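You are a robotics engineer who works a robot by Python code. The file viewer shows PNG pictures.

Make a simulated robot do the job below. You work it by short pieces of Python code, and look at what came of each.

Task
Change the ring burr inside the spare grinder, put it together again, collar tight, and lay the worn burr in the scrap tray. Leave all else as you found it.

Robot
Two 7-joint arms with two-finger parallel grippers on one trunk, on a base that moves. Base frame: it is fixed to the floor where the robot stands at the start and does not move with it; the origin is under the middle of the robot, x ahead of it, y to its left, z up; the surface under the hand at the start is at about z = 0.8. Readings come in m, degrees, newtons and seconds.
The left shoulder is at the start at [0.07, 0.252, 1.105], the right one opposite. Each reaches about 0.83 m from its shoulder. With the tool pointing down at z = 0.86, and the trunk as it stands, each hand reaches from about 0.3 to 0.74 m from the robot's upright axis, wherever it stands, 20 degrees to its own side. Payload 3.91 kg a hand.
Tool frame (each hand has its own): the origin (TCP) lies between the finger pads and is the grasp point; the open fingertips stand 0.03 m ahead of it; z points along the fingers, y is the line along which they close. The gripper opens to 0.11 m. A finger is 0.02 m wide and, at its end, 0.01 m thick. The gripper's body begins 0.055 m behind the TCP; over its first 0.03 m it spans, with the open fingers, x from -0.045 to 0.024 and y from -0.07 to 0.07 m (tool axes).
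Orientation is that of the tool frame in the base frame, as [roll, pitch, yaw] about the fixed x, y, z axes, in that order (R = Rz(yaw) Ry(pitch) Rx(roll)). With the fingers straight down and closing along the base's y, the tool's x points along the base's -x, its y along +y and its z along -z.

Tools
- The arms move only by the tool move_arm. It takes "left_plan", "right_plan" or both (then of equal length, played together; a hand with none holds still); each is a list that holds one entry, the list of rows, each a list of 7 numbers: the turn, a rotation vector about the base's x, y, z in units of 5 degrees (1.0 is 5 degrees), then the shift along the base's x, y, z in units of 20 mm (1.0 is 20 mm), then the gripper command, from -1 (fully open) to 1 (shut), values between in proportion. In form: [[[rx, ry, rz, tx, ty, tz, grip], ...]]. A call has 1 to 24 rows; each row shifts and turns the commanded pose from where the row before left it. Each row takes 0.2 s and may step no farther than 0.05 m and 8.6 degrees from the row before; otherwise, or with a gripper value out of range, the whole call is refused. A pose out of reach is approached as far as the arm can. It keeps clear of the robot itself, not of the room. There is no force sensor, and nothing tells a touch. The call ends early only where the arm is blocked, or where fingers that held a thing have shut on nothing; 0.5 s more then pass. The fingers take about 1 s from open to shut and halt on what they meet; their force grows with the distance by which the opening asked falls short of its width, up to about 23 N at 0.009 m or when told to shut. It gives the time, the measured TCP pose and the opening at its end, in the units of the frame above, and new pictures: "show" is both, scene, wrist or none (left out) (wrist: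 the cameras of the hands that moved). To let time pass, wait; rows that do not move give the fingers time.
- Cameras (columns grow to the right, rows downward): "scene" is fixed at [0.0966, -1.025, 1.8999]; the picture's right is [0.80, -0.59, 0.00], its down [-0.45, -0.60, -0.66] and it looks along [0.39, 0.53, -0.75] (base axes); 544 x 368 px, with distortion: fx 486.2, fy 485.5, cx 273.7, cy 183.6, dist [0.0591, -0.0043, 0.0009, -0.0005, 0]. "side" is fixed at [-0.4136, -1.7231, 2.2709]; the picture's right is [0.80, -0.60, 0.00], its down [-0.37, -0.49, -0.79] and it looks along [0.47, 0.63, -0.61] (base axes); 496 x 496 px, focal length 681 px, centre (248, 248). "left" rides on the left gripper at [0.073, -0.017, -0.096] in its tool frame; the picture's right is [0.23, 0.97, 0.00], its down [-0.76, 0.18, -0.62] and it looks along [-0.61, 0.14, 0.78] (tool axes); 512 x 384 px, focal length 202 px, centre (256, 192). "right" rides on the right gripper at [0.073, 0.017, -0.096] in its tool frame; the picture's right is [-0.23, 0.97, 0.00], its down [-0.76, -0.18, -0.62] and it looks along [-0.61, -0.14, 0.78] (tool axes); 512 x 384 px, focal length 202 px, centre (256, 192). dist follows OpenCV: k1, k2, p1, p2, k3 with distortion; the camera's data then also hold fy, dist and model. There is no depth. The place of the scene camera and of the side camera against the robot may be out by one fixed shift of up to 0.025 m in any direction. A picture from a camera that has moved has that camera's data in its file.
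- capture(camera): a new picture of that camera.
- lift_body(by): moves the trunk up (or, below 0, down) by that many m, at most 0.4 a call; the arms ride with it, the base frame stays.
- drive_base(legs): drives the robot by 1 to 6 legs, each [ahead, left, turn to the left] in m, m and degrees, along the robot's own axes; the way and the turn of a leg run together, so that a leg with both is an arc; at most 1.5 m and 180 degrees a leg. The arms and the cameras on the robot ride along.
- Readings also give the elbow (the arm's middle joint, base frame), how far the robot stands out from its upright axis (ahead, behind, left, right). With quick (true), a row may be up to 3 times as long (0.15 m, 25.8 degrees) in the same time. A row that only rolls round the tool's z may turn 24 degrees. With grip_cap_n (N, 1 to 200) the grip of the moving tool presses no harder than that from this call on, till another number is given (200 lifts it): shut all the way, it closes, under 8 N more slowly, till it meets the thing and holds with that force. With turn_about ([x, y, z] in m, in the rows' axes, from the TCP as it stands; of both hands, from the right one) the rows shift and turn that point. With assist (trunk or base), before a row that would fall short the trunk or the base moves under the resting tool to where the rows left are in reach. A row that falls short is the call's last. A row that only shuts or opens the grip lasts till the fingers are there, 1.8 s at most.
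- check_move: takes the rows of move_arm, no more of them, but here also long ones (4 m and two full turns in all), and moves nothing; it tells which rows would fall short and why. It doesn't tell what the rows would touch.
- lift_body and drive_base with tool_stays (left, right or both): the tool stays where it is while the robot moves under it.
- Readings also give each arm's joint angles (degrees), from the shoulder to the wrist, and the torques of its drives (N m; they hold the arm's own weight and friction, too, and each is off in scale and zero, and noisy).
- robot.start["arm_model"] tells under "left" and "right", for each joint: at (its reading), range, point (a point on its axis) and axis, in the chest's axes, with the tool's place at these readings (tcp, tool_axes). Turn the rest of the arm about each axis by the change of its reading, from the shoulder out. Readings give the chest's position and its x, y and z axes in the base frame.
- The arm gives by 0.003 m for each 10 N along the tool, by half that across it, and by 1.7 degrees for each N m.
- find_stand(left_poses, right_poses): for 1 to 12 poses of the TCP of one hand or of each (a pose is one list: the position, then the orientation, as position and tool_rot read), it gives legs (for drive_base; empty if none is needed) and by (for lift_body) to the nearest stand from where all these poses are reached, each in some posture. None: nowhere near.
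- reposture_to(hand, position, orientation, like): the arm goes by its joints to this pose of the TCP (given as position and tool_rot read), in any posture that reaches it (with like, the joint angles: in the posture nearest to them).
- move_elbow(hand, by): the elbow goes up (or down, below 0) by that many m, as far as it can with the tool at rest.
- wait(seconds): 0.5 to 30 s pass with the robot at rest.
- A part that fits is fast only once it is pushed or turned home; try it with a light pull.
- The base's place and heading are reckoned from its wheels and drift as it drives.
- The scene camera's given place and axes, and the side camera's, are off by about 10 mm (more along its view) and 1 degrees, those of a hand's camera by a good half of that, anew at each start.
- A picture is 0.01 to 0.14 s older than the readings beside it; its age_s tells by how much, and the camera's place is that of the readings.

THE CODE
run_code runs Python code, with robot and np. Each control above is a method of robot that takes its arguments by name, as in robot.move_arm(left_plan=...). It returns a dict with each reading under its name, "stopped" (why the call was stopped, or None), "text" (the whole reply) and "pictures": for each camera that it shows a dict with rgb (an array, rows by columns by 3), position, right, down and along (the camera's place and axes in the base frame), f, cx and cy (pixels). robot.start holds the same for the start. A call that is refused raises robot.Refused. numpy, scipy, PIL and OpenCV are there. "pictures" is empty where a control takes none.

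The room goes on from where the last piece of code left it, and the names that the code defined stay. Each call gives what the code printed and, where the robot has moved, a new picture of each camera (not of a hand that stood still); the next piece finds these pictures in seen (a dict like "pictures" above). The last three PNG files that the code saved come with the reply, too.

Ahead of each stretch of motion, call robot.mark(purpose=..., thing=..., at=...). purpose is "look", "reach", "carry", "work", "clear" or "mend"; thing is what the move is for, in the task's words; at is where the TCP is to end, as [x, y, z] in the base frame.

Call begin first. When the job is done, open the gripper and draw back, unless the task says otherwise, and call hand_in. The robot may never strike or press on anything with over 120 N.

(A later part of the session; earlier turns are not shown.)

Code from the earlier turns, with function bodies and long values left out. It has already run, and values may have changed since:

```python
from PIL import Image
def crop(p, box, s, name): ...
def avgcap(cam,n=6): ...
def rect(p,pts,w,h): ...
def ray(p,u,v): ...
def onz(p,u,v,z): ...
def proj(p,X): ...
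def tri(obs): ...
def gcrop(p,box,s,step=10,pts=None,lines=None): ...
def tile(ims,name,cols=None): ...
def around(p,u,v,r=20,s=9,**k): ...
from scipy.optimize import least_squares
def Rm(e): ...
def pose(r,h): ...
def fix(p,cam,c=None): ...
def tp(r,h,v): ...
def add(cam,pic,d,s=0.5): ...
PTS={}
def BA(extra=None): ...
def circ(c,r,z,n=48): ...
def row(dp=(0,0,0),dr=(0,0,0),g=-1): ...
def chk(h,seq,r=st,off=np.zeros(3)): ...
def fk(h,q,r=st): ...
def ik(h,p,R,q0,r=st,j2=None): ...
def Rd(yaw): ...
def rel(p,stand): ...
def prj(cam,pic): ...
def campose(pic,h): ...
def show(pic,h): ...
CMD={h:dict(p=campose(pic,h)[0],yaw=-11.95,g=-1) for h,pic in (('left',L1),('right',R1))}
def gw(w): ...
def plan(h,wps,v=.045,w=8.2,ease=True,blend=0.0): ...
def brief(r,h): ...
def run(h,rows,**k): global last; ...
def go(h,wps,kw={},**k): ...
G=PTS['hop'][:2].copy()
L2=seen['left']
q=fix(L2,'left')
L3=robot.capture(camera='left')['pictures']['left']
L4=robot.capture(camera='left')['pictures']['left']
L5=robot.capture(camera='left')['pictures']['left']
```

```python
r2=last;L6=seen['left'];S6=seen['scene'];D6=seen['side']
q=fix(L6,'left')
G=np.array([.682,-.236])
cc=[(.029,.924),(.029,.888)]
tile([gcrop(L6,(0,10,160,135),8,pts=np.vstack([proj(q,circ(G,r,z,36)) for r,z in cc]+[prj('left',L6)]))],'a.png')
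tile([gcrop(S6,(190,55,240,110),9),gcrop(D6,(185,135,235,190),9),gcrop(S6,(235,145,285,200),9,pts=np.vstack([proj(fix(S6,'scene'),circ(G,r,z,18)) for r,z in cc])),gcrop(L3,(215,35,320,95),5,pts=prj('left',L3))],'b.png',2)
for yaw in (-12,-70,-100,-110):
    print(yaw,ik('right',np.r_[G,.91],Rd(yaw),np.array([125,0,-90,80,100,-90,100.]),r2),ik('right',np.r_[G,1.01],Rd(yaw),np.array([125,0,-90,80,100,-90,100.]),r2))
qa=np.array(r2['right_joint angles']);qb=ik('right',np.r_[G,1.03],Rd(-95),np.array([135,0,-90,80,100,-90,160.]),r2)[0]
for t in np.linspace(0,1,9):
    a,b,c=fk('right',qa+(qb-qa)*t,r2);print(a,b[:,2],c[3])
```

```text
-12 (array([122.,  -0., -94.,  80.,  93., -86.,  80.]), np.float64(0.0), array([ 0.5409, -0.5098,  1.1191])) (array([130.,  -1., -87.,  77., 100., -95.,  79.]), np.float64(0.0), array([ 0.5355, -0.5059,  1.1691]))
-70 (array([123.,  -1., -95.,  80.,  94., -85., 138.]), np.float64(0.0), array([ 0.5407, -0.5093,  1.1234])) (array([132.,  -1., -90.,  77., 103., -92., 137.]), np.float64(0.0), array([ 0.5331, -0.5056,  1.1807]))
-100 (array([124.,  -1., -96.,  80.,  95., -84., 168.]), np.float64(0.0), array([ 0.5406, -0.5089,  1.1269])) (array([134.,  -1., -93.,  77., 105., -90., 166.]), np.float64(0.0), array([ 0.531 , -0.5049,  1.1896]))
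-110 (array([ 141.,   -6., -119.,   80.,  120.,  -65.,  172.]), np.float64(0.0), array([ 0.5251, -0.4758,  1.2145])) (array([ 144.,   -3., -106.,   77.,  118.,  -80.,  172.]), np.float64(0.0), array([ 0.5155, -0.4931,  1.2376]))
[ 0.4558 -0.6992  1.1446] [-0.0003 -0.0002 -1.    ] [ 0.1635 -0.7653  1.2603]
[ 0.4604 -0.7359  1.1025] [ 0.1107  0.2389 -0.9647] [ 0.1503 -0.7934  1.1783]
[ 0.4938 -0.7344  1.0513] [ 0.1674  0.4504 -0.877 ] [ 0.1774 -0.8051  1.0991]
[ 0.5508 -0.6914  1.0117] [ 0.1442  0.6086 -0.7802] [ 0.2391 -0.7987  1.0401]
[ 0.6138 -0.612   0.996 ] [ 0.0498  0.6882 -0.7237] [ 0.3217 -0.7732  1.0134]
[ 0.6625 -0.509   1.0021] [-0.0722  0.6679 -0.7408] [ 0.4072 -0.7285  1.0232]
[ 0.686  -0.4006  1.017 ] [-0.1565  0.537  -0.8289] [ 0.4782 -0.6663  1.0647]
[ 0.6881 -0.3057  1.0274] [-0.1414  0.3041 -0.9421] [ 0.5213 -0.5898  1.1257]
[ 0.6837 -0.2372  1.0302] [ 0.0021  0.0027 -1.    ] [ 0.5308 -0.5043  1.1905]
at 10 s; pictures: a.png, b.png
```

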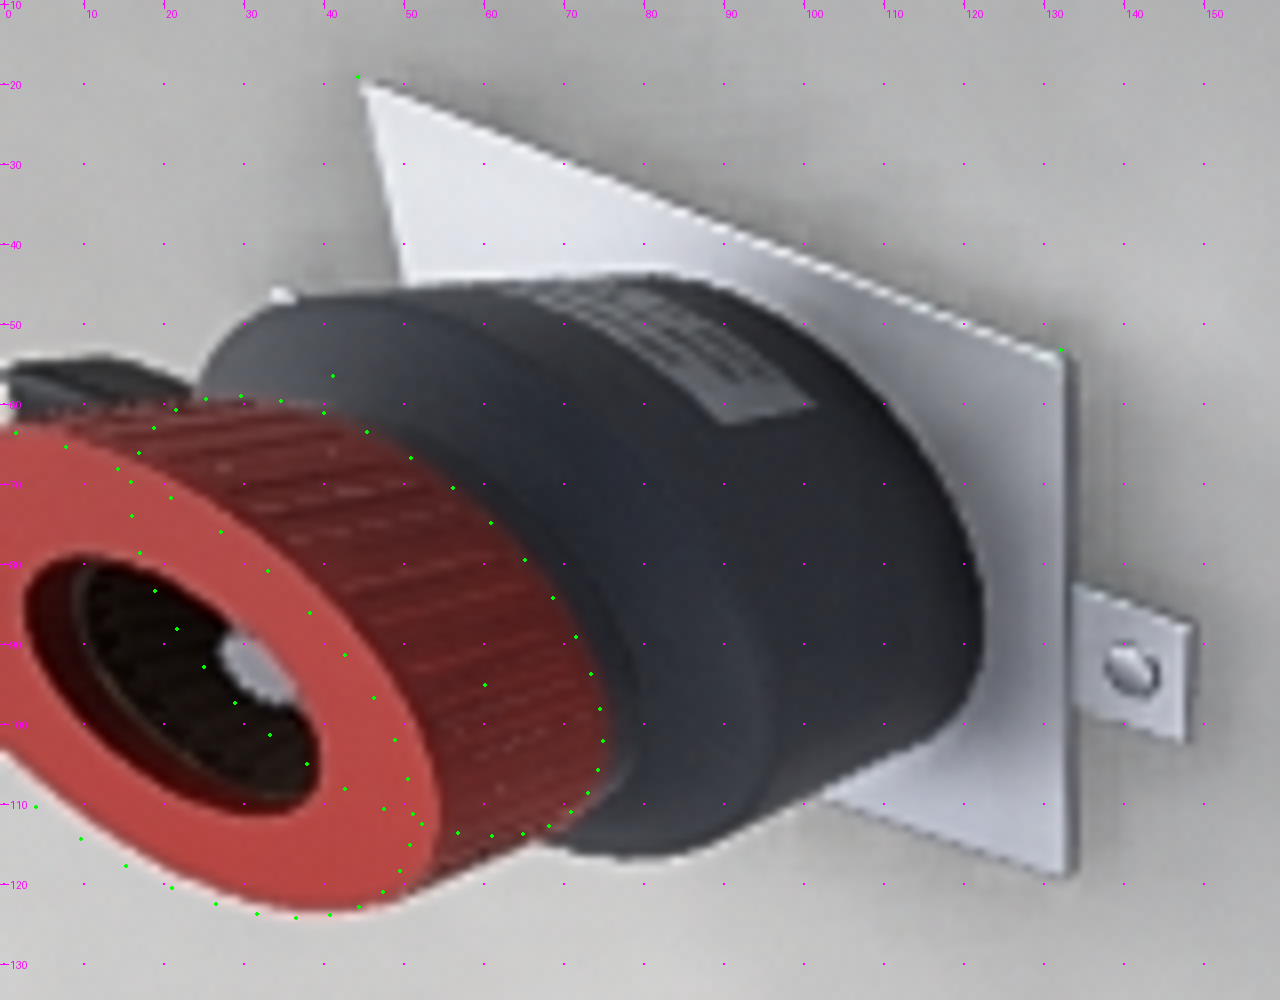

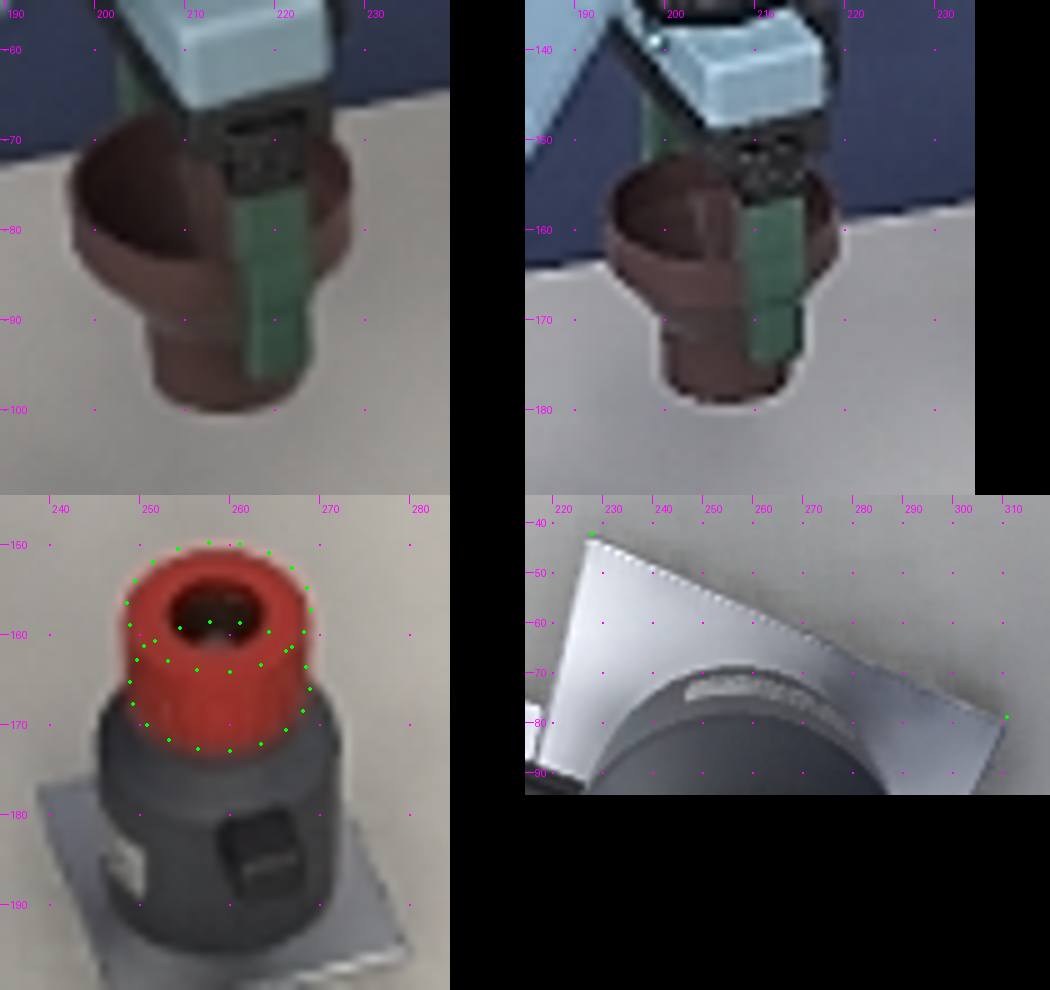

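```python
add('left',L6,[('B',(44.3,19.8)),('A',(132.5,54.5)),('Dp',(132.5,119)),('bolt2',(140.5,93.2))])
add('left',L3,[('B',(227,42.8)),('A',(310.5,79.5))])
robot.mark(purpose='reach',thing='collar',at=[*G,1.0])
qb=ik('right',np.r_[G,1.0],Rd(-92),np.array([132,0,-90,80,100,-90,160.]),r2)[0];print(qb)
last=robot.reposture_to(hand='right',position=[float(G[0]),float(G[1]),1.0],orientation=[180,0,88],like=[float(x) for x in qb])
print(last['text'])
CMD['right']=dict(p=np.r_[G,1.0],yaw=-92.,g=-1)
```

```text
[131.  -1. -90.  78. 102. -92. 159.]
time_s: 15.7
left_position: [0.7004, 0.0101, 1.0486]
left_tool_rot: [-180.0, 0.0, 168.1]
left_opening: 0.0912
left_joint angles: [135.2, 62.7, -86.1, 111.7, -76.2, 104.0, -129.1]
left_joint torques: [17.77, -2.97, 9.15, -0.57, 0.16, -0.17, 0.01]
left_elbow: [0.5392, 0.2584, 1.1581]
right_position: [0.6822, -0.2367, 0.9997]
right_tool_rot: [179.8, 0.1, 88.1]
right_opening: 0.1099
right_joint angles: [130.7, -0.9, -90.1, 77.8, 101.2, -92.1, 158.9]
right_joint torques: [17.17, 1.46, 8.04, -1.22, 0.0, 0.01, 0.0]
right_elbow: [0.5353, -0.508, 1.1723]
trunk travel left (down, up): [-0.369, 0.145]
robot x, y, heading: [0.1929, -0.2124, -11.9]
stands out: [0.554, 0.301, 0.603, 0.308]
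chest position: [0.2435, -0.2233, 1.1177]
chest axes: [[0.8534, -0.181, -0.4888], [0.2075, 0.9782, 0.0], [0.4782, -0.1014, 0.8724]]
at 16 s; pictures: scene, right, side
```

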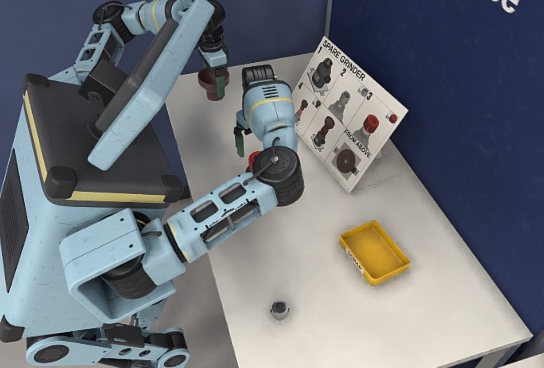

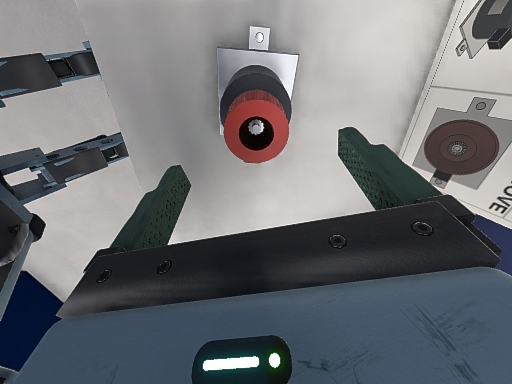

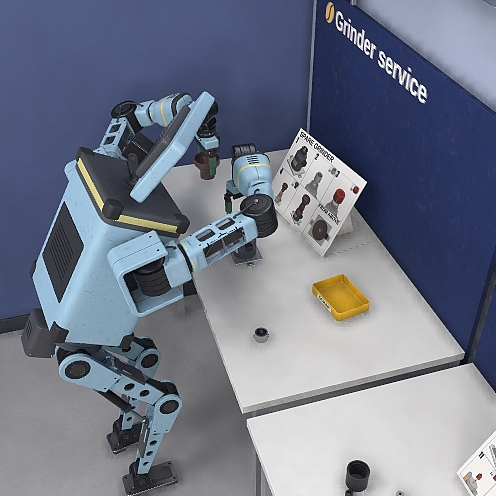

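```python
R7=seen['right'];show(R7,'right')
q=fix(R7,'right')
tile([gcrop(R7,(205,20,310,170),8,pts=np.vstack([proj(q,circ(G,.029,.922,36)),proj(q,circ(G,.0145,.922,18)),prj('right',R7)]))],'a.png')
```

```text
right from cam [ 0.681  -0.2362  0.9994] [  0.0744   0.0122 -91.8745]
at 16 s; pictures: a.png
```

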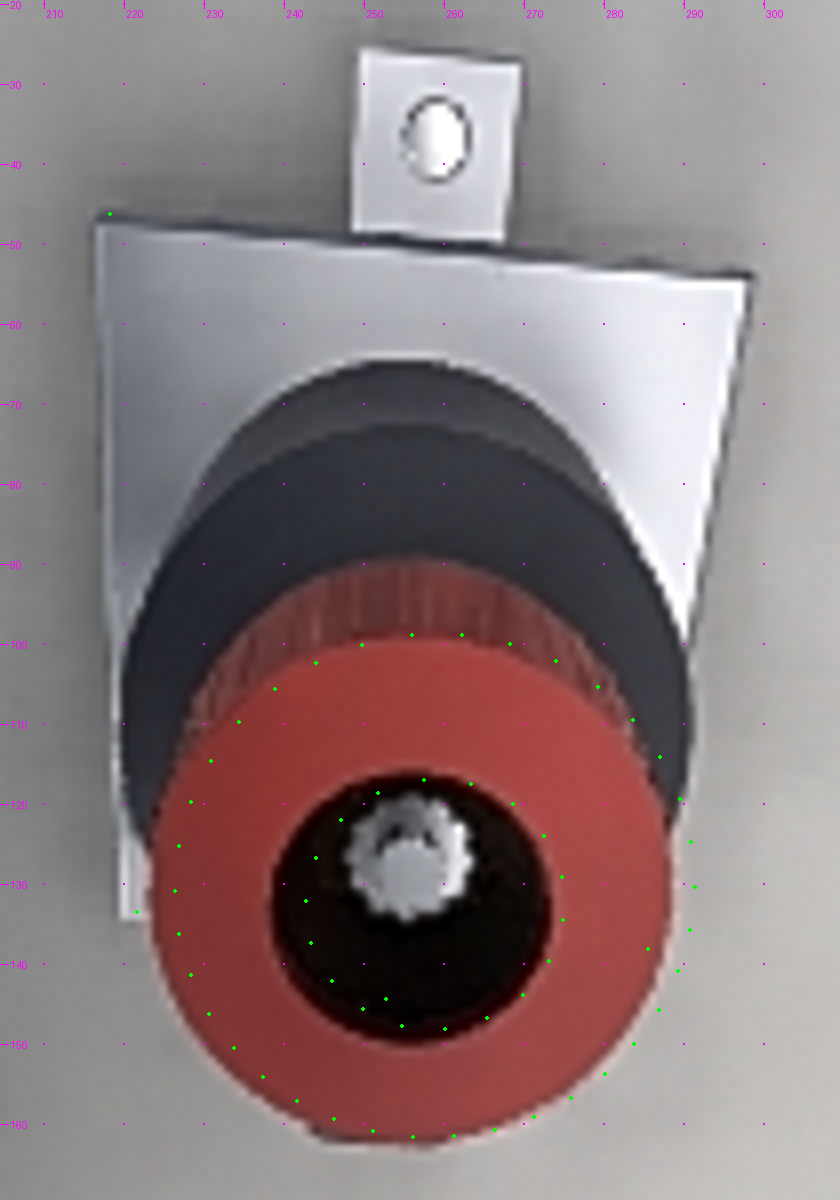

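```python
from scipy.ndimage import map_coordinates, gaussian_filter
def edgepts(pic,cam,c,r,z,rng=5,n=72,chan=None,sign=0,angs=None):
    q=fix(pic,cam);im=pic['rgb'].astype(float)
    chs=[chan(im)] if chan else [im[...,k] for k in range(3)]
    a=np.radians(angs) if angs is not None else np.linspace(0,2*np.pi,n,endpoint=False)
    C=lambda a,r:np.stack([c[0]+r*np.cos(a),c[1]+r*np.sin(a),np.full(len(a),z)],1)
    U=proj(q,C(a,r));T=proj(q,C(a+.01,r))-U;N=np.stack([T[:,1],-T[:,0]],1);N/=np.linalg.norm(N,axis=1)[:,None]
    N*=np.sign(((proj(q,C(a,r*1.02))-U)*N).sum(1))[:,None]
    t=np.arange(-rng,rng+.01,.1);out=[]
    for u,nn in zip(U,N):
        if not(rng<u[0]<im.shape[1]-rng and rng<u[1]<im.shape[0]-rng): continue
        X=u+t[:,None]*nn
        g=[np.gradient(gaussian_filter(map_coordinates(ch,[X[:,1],X[:,0]],order=1),4)) for ch in chs]
        g=sum(g)*sign if sign else np.sqrt(sum(x*x for x in g))
        out.append(X[np.argmax(g)])
    return np.array(out)
def fitcirc(pic,cam,E,z):
    q=fix(pic,cam);X=np.array([onz(q,*e,z)[:2] for e in E])
    s=least_squares(lambda v:np.linalg.norm(X-v[:2],axis=1)-v[2],np.r_[X.mean(0),.02],loss='cauchy',f_scale=.0003)
    return s.x,np.median(abs(s.fun))
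def centre(pic,cam,c,r,z,**k):
    v,e=fitcirc(pic,cam,edgepts(pic,cam,c,r,z,**k),z);k['rng']=2
    v,e=fitcirc(pic,cam,edgepts(pic,cam,v[:2],v[2],z,**k),z)
    print(cam,v,round(e,5));return proj(fix(pic,cam),np.r_[v[:2],z])[0]
red=lambda im:im[...,0]
u1=centre(R7,'right',G,.0157,.922,chan=red,sign=1)
u2=centre(L6,'left',G,.0157,.921,chan=red,sign=1)
add('right',R7,[('A',(216.2,47.3)),('Dp',(298.5,54.5)),('B',(219.3,134.5)),('bolt2',(259,37.5))],.7)
add('right',R7,[('col',u1)],.8);add('left',L6,[('col',u2)],.8)
PTS['col']=np.r_[G,.922]
ex=lambda X:list((X['col']-X['hop'])[:2]/.0003)+list((X['A']+X['C']-X['B']-X['Dp'])/.0005)
s=BA(ex)
centre(R7,'right',G,.029,PTS['col'][2],chan=lambda im:im[...,0]-im[...,1],sign=-1,angs=np.arange(170,350,5))
```

```text
right [ 0.6792 -0.2359  0.0158] 9e-05
left [ 0.6825 -0.2353  0.0156] 0.00012
cost 16.77647759943879 105
scene [0.6173 1.3672 0.3983] [ 0.0097 -0.0035  0.0015] sd [0.1924 0.1615 0.1433] [0.0036 0.004  0.0028]
side [-0.4062 -0.2829  0.1464] [ 0.0095 -0.0002 -0.0106] sd [0.1997 0.1706 0.1414] [0.0064 0.0073 0.0063]
left [ 0.1753 -0.4279  0.124 ] [ 0.0022  0.0012 -0.005 ] sd [0.1273 0.1068 0.0986] [0.0009 0.0009 0.0012]
right [0.2248 0.3309 0.4965] [-0.0026  0.0029  0.0005] sd [0.1522 0.1218 0.094 ] [0.0009 0.001  0.0012]
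A [ 0.6518 -0.1677  0.8016] [0.0006 0.0006 0.0013]
B [ 0.6159 -0.2699  0.8017] [0.0006 0.0006 0.0013]
C [ 0.7084 -0.3029  0.8017] [0.0008 0.0008 0.0014]
Dp [ 0.7442 -0.2007  0.8016] [0.0007 0.0007 0.0015]
T_2 [ 0.2634 -0.8098  0.7967] [0.0011 0.0017 0.0021]
T_fr [ 0.9192 -1.0015  0.7968] [0.0033 0.0021 0.0023]
T_l [0.704  0.4281 0.7967] [0.0034 0.0056 0.0023]
T_r [ 0.278  -0.7716  0.797 ] [0.0011 0.0016 0.0021]
bolt [ 0.6574 -0.2982  0.8026] [0.0013 0.0012 0.0022]
bolt2 [ 0.7024 -0.1721  0.8043] [0.0008 0.0008 0.0025]
burr [ 0.4735 -0.598   0.8261] [0.0007 0.0007 0.0017]
col [ 0.6803 -0.2352  0.9222] [0.0007 0.0008 0.0017]
hop [ 0.6803 -0.2352  0.9976] [0.0007 0.0008 0.0016]
right [ 0.6801 -0.2354  0.0292] 9e-05
at 16 s; pictures: none, as the robot has not moved
```

```python
G=np.array([.6803,-.2353])
def cap(c): return robot.capture(camera=c)['pictures'][c]
print(robot.check_move(right_plan=[[row((-.0015,.001,-.078)),row(dr=(0,0,110)),row(dr=(0,0,110)),row(dr=(0,0,100))]])['text'])
robot.mark(purpose='reach',thing='collar',at=[*G,.922])
go('right',[((G[0]+.0004,G[1]+.0003,.923),None,gw(.08))],v=.03)
R8=cap('right');L8=cap('left');show(R8,'right')
run('right',[row(g=1)])
R9=cap('right');L9=cap('left');show(R9,'right')
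for p in (R8,R9): centre(p,'right',G,.0157,.9222,chan=red,sign=1)
tile([gcrop(p,(130,0,390,280),3,step=0) for p in (R8,R9)],'a.png')
tile([gcrop(p,(0,10,160,135),5,step=0) for p in (L8,L9)],'b.png')
```

```text
every row is in reach
t 16.8 stop None right [0.6818, -0.2345, 0.9233] [179.8, 0.1, 88.1] open 0.0796 q [124.8, -0.8, -95.5, 80.0, 96.3, -85.5, 160.2] tau [17.04, 0.85, 8.02, -0.78, -0.06, 0.02, -0.02]
right from cam [ 0.6806 -0.2363  0.9232] [  0.137   -0.0776 -91.9083]
t 17.9 stop None right [0.6821, -0.2346, 0.9234] [179.8, 0.1, 88.1] open 0.0576 q [124.8, -0.8, -95.5, 80.0, 96.2, -85.5, 160.2] tau [17.08, 0.53, 8.25, -1.1, 0.16, -0.1, -0.02]
right from cam [ 0.6809 -0.2364  0.9232] [  0.1764  -0.061  -91.9103]
right [ 0.6805 -0.2374  0.0161] 8e-05
right [ 0.6805 -0.2373  0.0161] 7e-05
at 18 s; pictures: scene, right, side, a.png, b.png
```

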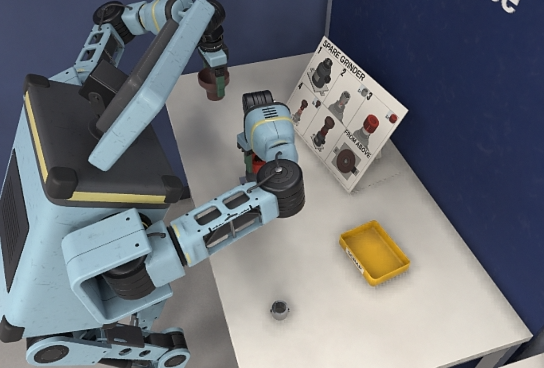

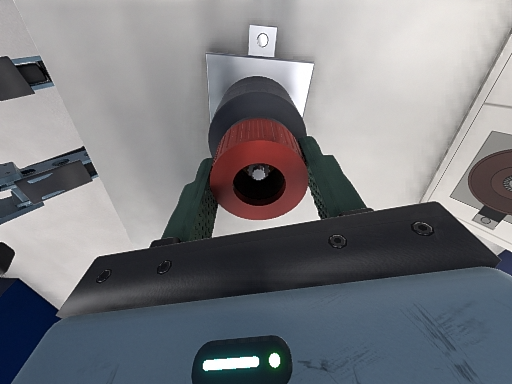

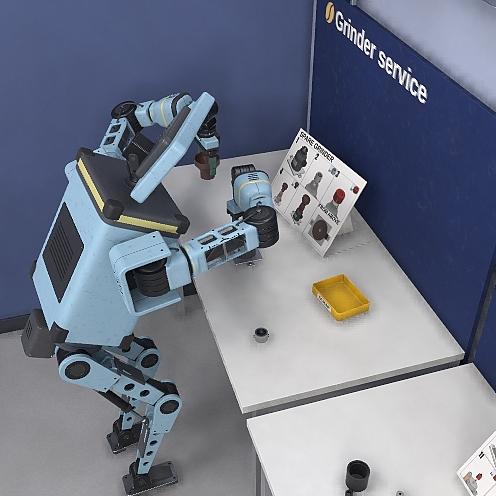

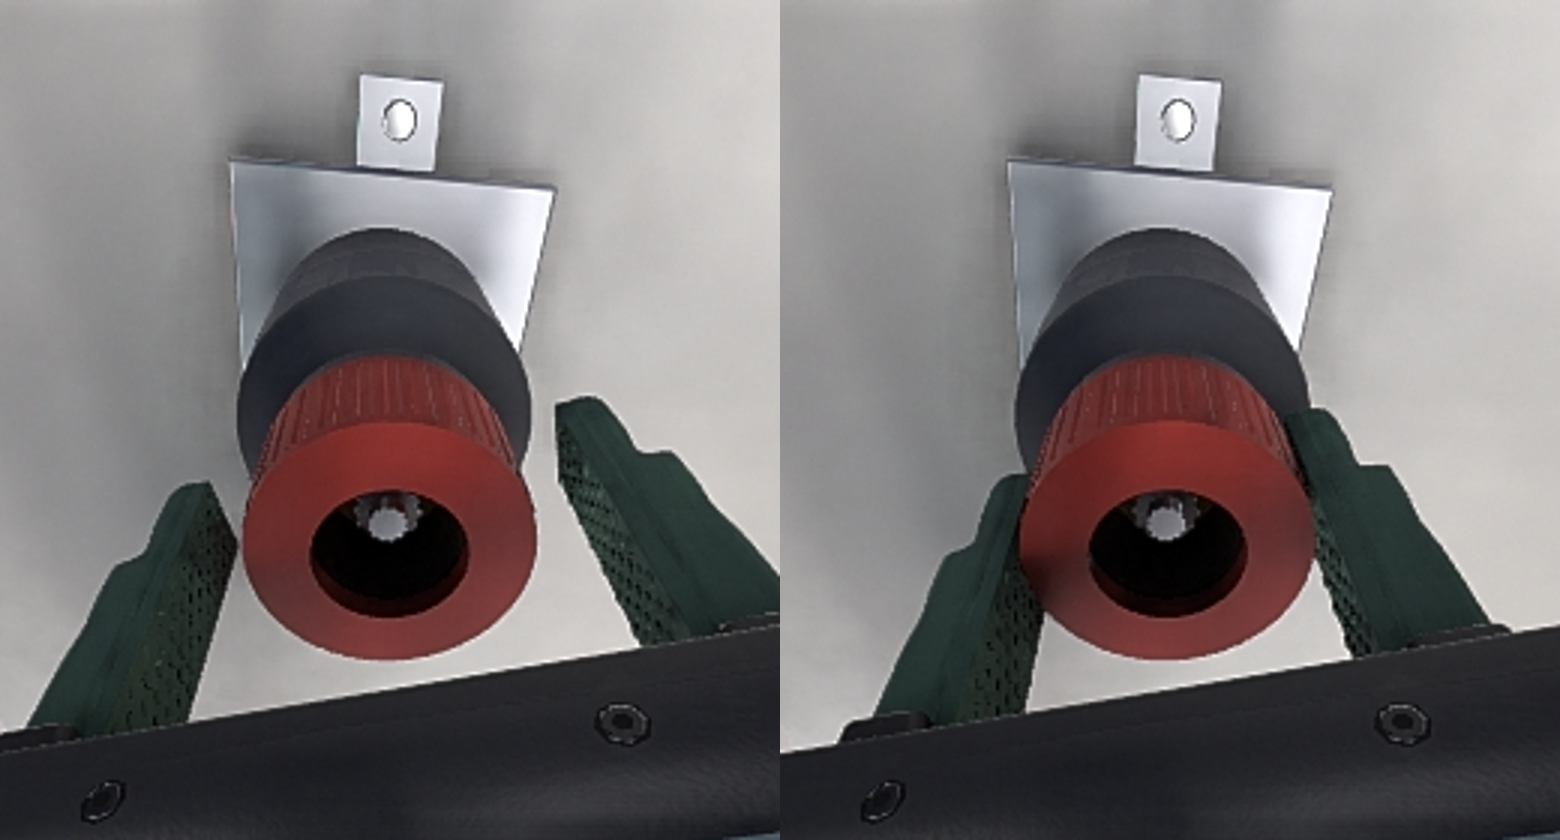

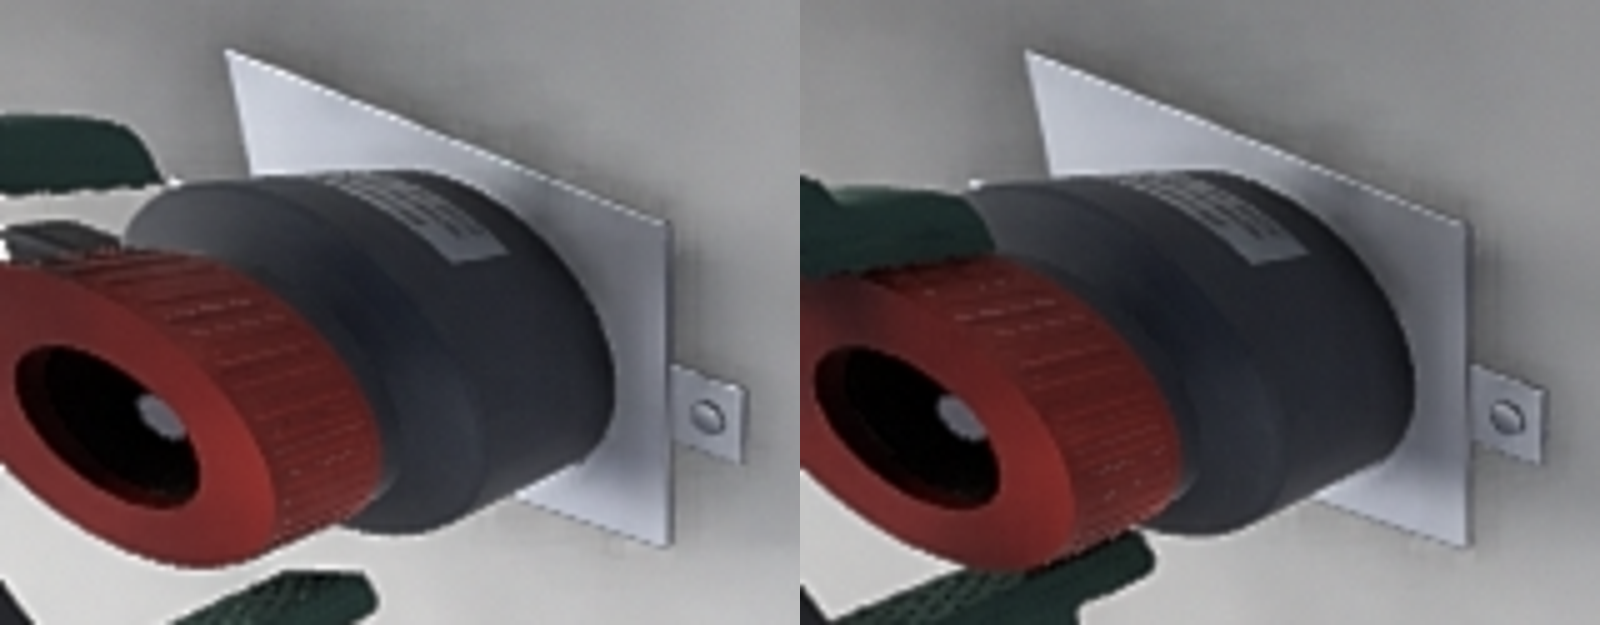

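```python
COL0=dict(CMD['right']);print(COL0)
def colz(pic,z0=.922):
    q=fix(pic,'left')
    ch=lambda im:im[...,0]-im[...,1]
    z=z0-.035
    for rng in (5,2):
        E=edgepts(pic,'left',G,.029,z,rng=rng,chan=ch,sign=-1,angs=np.arange(40,160,4))
        zs=[]
        for e in E:
            o,d=ray(q,*e);a=d[:2]@d[:2];b=2*d[:2]@(o[:2]-G);c=(o[:2]-G)@(o[:2]-G)-.029**2
            if b*b>4*a*c: zs.append(o[2]+d[2]*(-b-np.sqrt(b*b-4*a*c))/2/a)
        z=np.median(zs)
    return round(z,4),np.percentile(zs,[25,75])
print(colz(L6),colz(L8),colz(L9))
robot.mark(purpose='work',thing='collar',at=[*G,.9245])
go('right',[(CMD['right']['p']+[0,0,.0015],-2,None)])
R10=cap('right');L10=cap('left');show(R10,'right');print(colz(L10))
tile([gcrop(p,(190,90,330,230),5,step=0) for p in (R9,R10)],'a.png')
tile([gcrop(p,(0,10,160,135),5,step=0) for p in (L9,L10)],'b.png')
```

```text
{'p': array([ 0.6807, -0.235 ,  0.923 ]), 'yaw': np.float64(-92.0), 'g': 1.0}
(np.float64(0.8884), array([0.8883, 0.8886])) (np.float64(0.8891), array([0.8889, 0.8895])) (np.float64(0.8893), array([0.8889, 0.8894]))
t 20.7 stop None right [0.6808, -0.2363, 0.9246] [179.9, 0.1, 178.1] open 0.0571 q [122.4, -0.4, -92.6, 80.2, 93.5, -87.8, 70.4] tau [17.36, -0.25, 7.9, -0.95, 0.03, -0.21, -0.03]
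right from cam [ 0.6814 -0.2364  0.9232] [ 0.1454 -0.045  -1.6936]
(np.float64(0.8894), array([0.889 , 0.8898]))
at 21 s; pictures: scene, right, side, a.png, b.png
```

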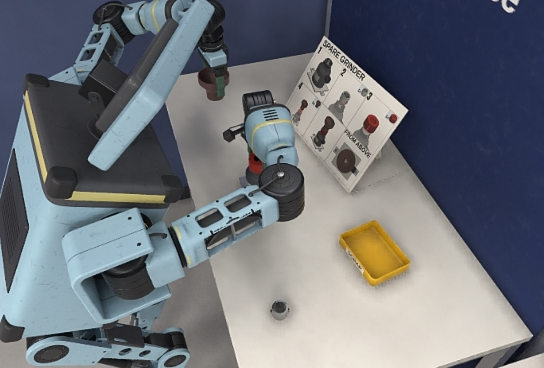

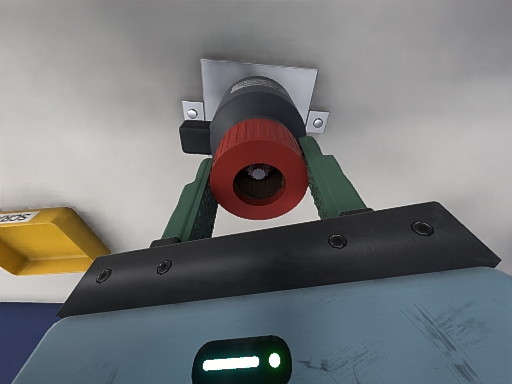

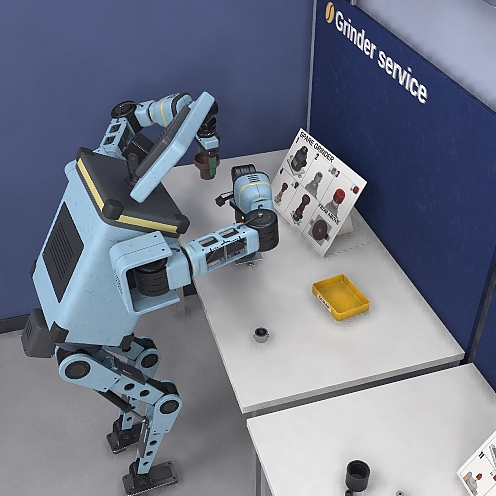

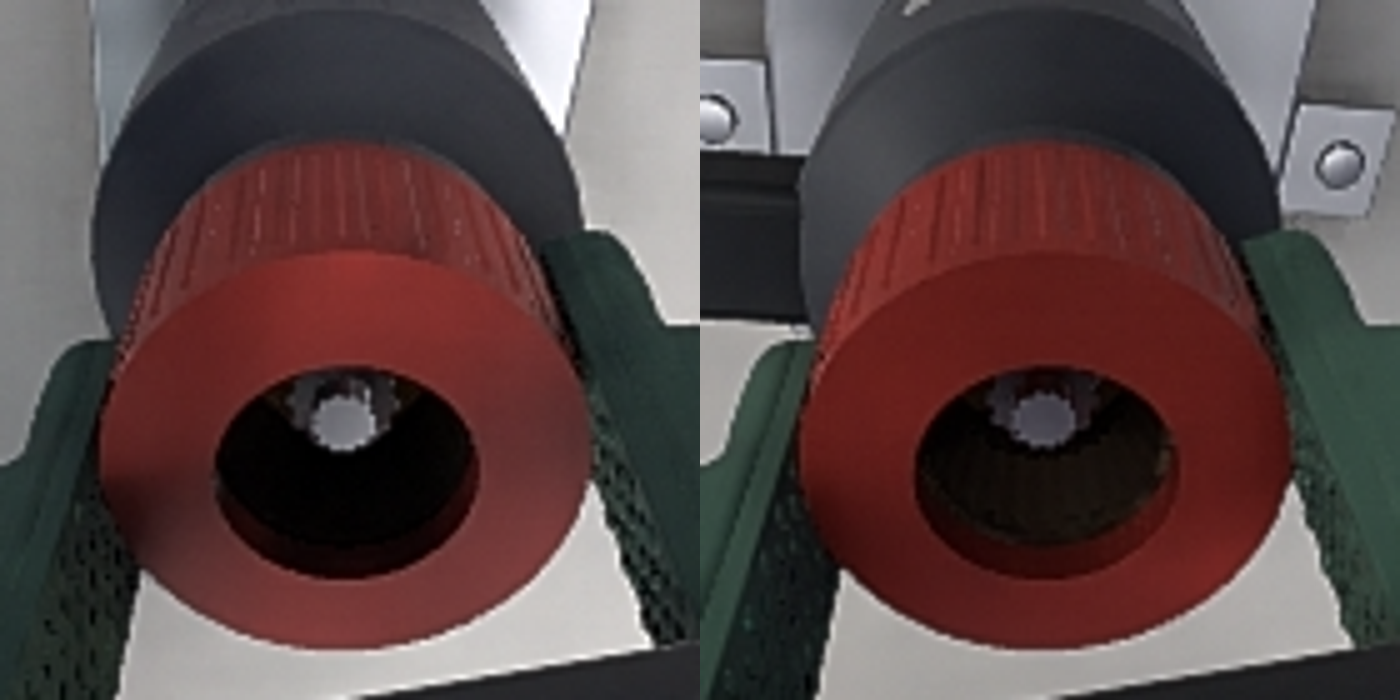

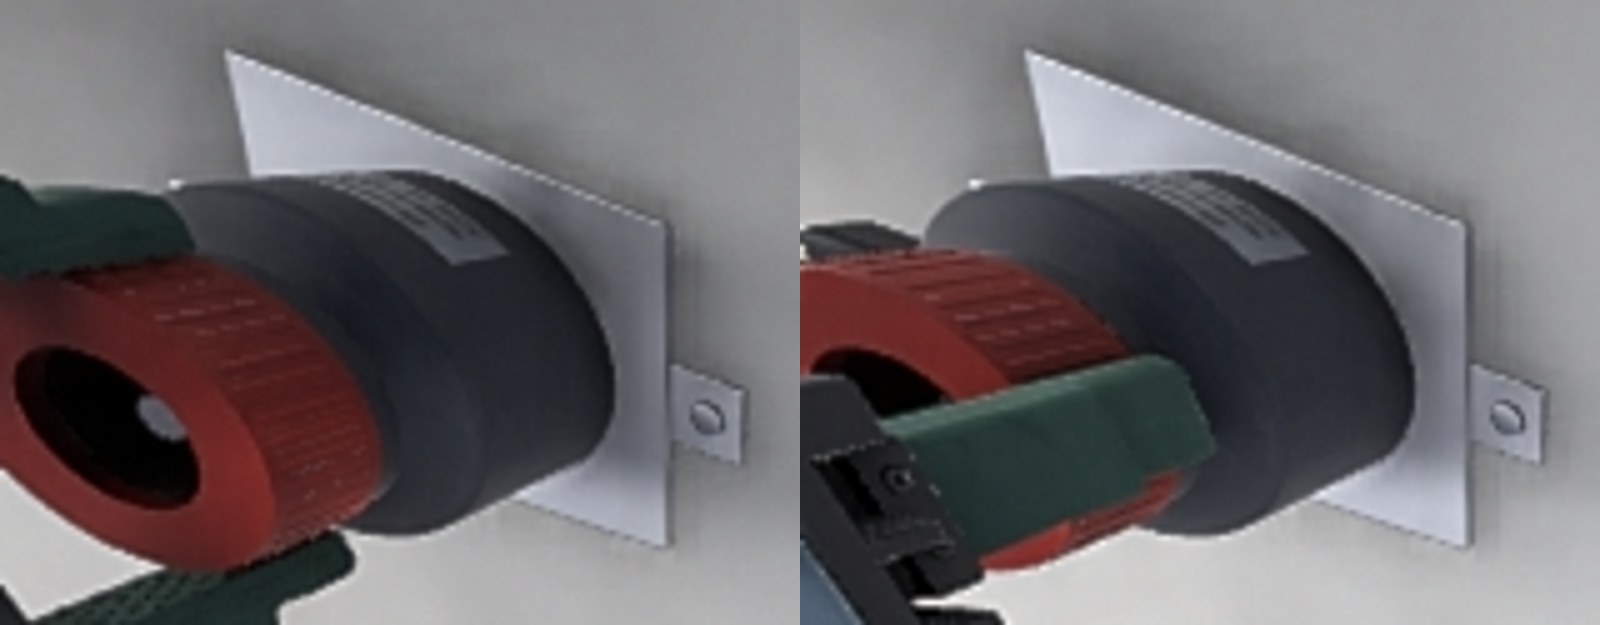

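```python
def toolpts(pic,h,V):
    p,R=campose(pic,h);return p+np.asarray(V)@R.T
def knurl(pic):
    a=np.radians(np.arange(-45,70,.15));z=np.arange(.003,.031,.0003)
    A,Z=np.meshgrid(a,z)
    V=np.stack([-.001+.029*np.cos(A),-.0003+.029*np.sin(A),Z],-1).reshape(-1,3)
    U=proj(fix(pic,'right'),toolpts(pic,'right',V))
    im=map_coordinates(pic['rgb'][...,0].astype(float),[U[:,1],U[:,0]],order=3).reshape(A.shape)
    im=im/gaussian_filter(im,(30,60));return Image.fromarray(np.clip(128+(im-1)*500,0,255).astype(np.uint8)).convert('RGB')
robot.mark(purpose='work',thing='collar',at=[*G,.926])
go('right',[(CMD['right']['p']+[0,0,.0015],88,None)])
R11=cap('right');L11=cap('left');show(R11,'right');print(colz(L11))
tile([knurl(p) for p in (R9,R10,R11)],'a.png',1)
tile([gcrop(p,(0,10,160,135),5,step=0) for p in (L9,L11)],'b.png')
```

```text
t 23.4 stop None right [0.6811, -0.2357, 0.9241] [179.9, 0.1, -92.0] open 0.0571 q [121.0, -0.4, -90.8, 80.0, 92.0, -89.5, -19.5] tau [17.8, -1.65, 9.3, 0.1, 0.42, -0.02, -0.06]
right from cam [ 0.6817 -0.2369  0.9237] [ 0.1776 -0.0247 87.8674]
(np.float64(0.8903), array([0.8901, 0.891 ]))
at 23 s; pictures: scene, right, side, a.png, b.png
```

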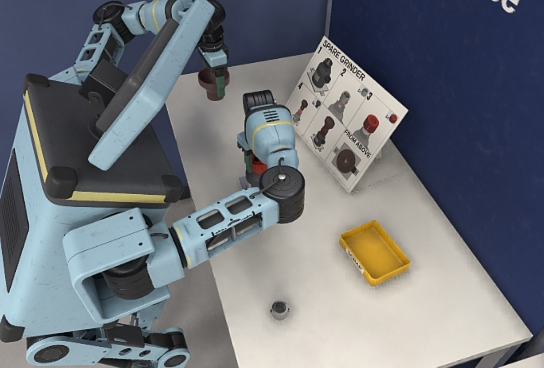

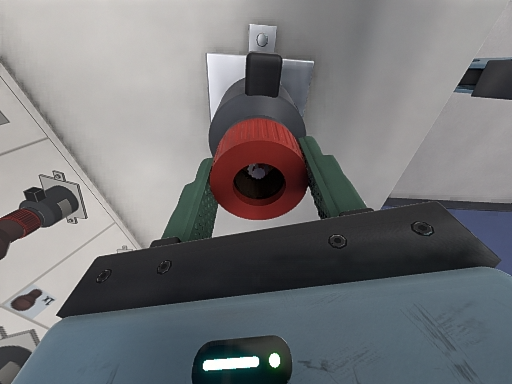

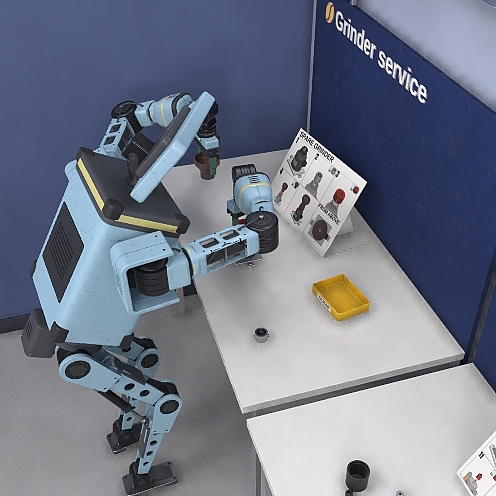

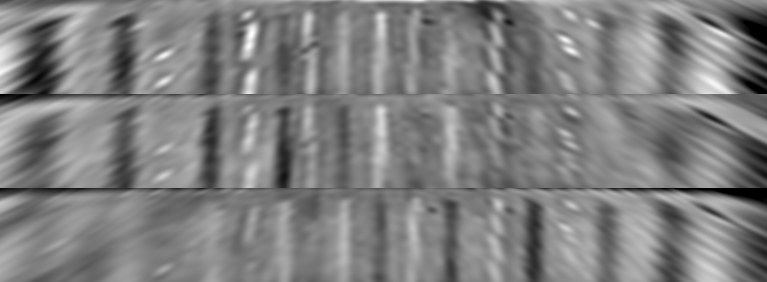

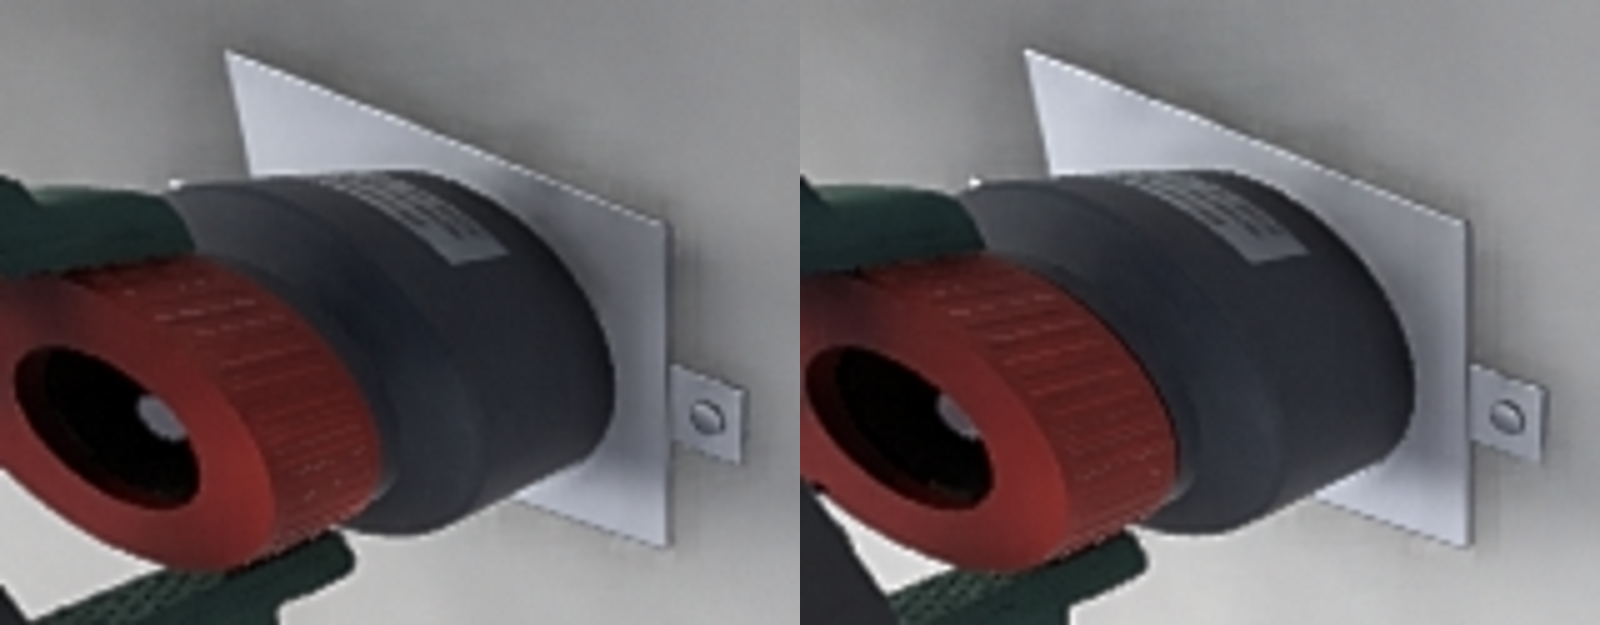

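```python
robot.mark(purpose='work',thing='collar',at=[*G,.9275])
go('right',[(CMD['right']['p']+[0,0,.0015],233,None)])
R12=cap('right');L12=cap('left');show(R12,'right');print(colz(L12,.926))
tile([knurl(p) for p in (R9,R12)],'a.png',1)
tile([gcrop(p,(0,10,160,135),5,step=0) for p in (L9,L12)],'b.png')
def holez(pic,z=.923):
    E=edgepts(pic,'left',G,.0157,z,rng=4,chan=red,sign=1);q=fix(pic,'left')
    f=lambda v:[np.linalg.norm(onz(q,*e,v[0])[:2]-G-[v[2],0])-v[1] for e in E]
    return least_squares(f,[z,.0157,0],loss='cauchy',f_scale=.0002).x
print(holez(L9),holez(L11),holez(L12,.925))
```

```text
t 27.5 stop None right [0.6812, -0.2364, 0.9263] [179.8, 0.2, 53.2] open 0.0571 q [120.7, -0.6, -89.9, 79.9, 91.1, -90.5, -164.6] tau [17.98, -0.33, 9.47, -0.21, 0.08, 0.06, -0.01]
right from cam [ 0.6818 -0.2365  0.9261] [   0.0904   -0.0497 -126.916 ]
(np.float64(0.8916), array([0.8913, 0.8925]))
[ 0.9226  0.0157 -0.0003] [ 0.9242  0.0156 -0.0004] [ 0.9254  0.0156 -0.0003]
at 27 s; pictures: scene, right, side, a.png, b.png
```

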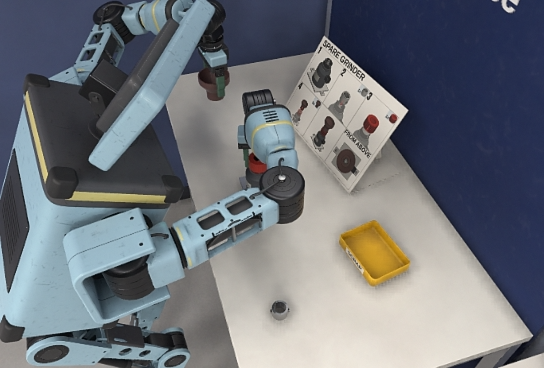

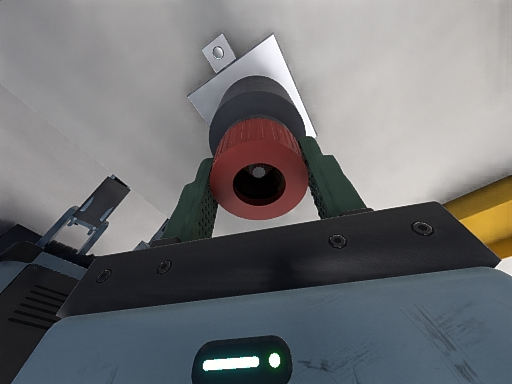

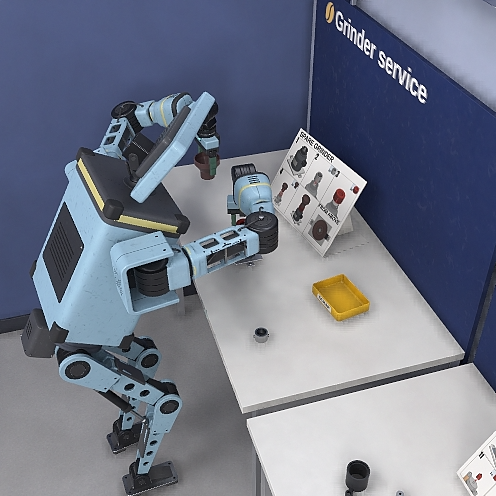

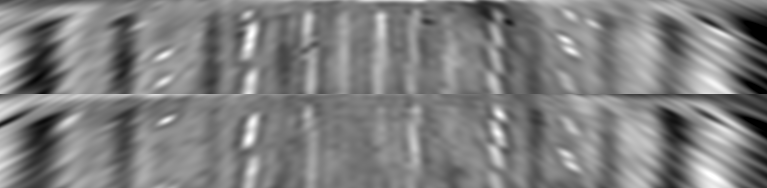

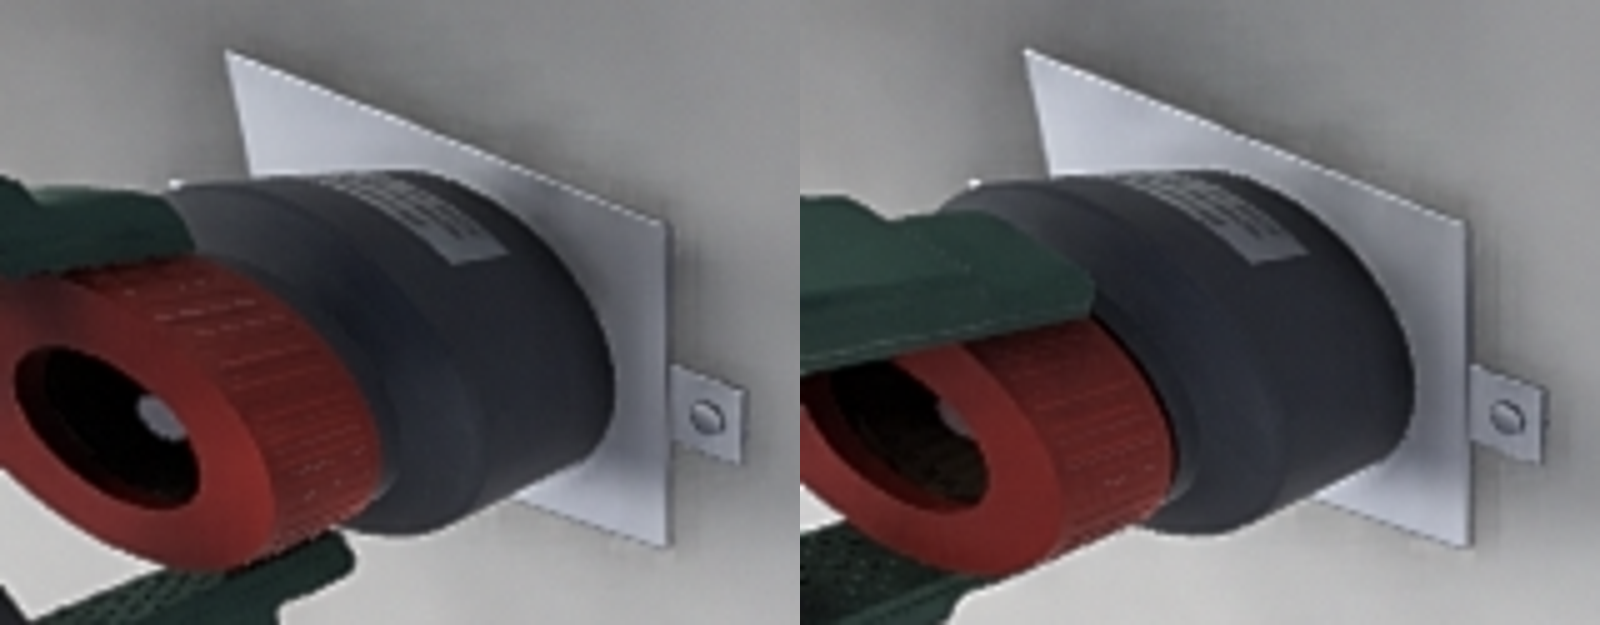

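```python
def rollrows(ang,g,dz=0,mx=23.5):
    sg=np.sign(ang);rest=abs(ang)-16;n=int(np.ceil(rest/mx))
    return [row((0,0,dz),(0,0,8*sg),g)]+[row(dr=(0,0,sg*rest/n),g=g)]*n+[row(dr=(0,0,8*sg),g=g)]
robot.mark(purpose='reach',thing='collar',at=[*G,.9257])
run('right',[row(g=gw(.074))]+rollrows(-325,gw(.074),-.0018)+[row(g=1)])
R13=cap('right');L13=cap('left');print(holez(L13,.925))
robot.mark(purpose='work',thing='collar',at=[*G,.929])
p=CMD['right']['p']
go('right',[(p+[0,0,.002],-62,None),(p+[0,0,.0033],58,None)])
R14=cap('right');L14=cap('left');show(R14,'right');print(colz(L14,.927),holez(L14,.927),CMD['right'])
tile([knurl(p) for p in (R13,R14)],'a.png',1)
tile([gcrop(p,(0,10,160,135),5,step=0) for p in (L13,L14)],'b.png')
```

```text
t 32.5 stop None right [0.6816, -0.2338, 0.9243] [-179.8, 0.0, 88.0] open 0.0579 q [124.8, -0.9, -95.0, 79.7, 96.4, -86.1, 160.2] tau [17.44, 0.68, 8.06, -0.9, 0.01, 0.02, -0.01]
[ 0.9254  0.0156 -0.0003]
t 36.8 stop None right [0.6802, -0.2368, 0.9265] [-179.8, 0.1, -122.1] open 0.0579 q [121.8, -0.4, -91.1, 80.4, 92.4, -89.3, 10.8] tau [20.1, -0.89, 11.83, -0.53, -0.12, 0.5, -0.07]
right from cam [ 0.6806 -0.2368  0.9262] [-0.1113  0.232  57.9309]
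(np.float64(0.8924), array([0.8923, 0.8929])) [ 0.9266  0.0157 -0.0003] {'p': array([ 0.6807, -0.235 ,  0.929 ]), 'yaw': np.float64(58.0), 'g': 1.0}
at 37 s; pictures: scene, right, side, a.png, b.png
```

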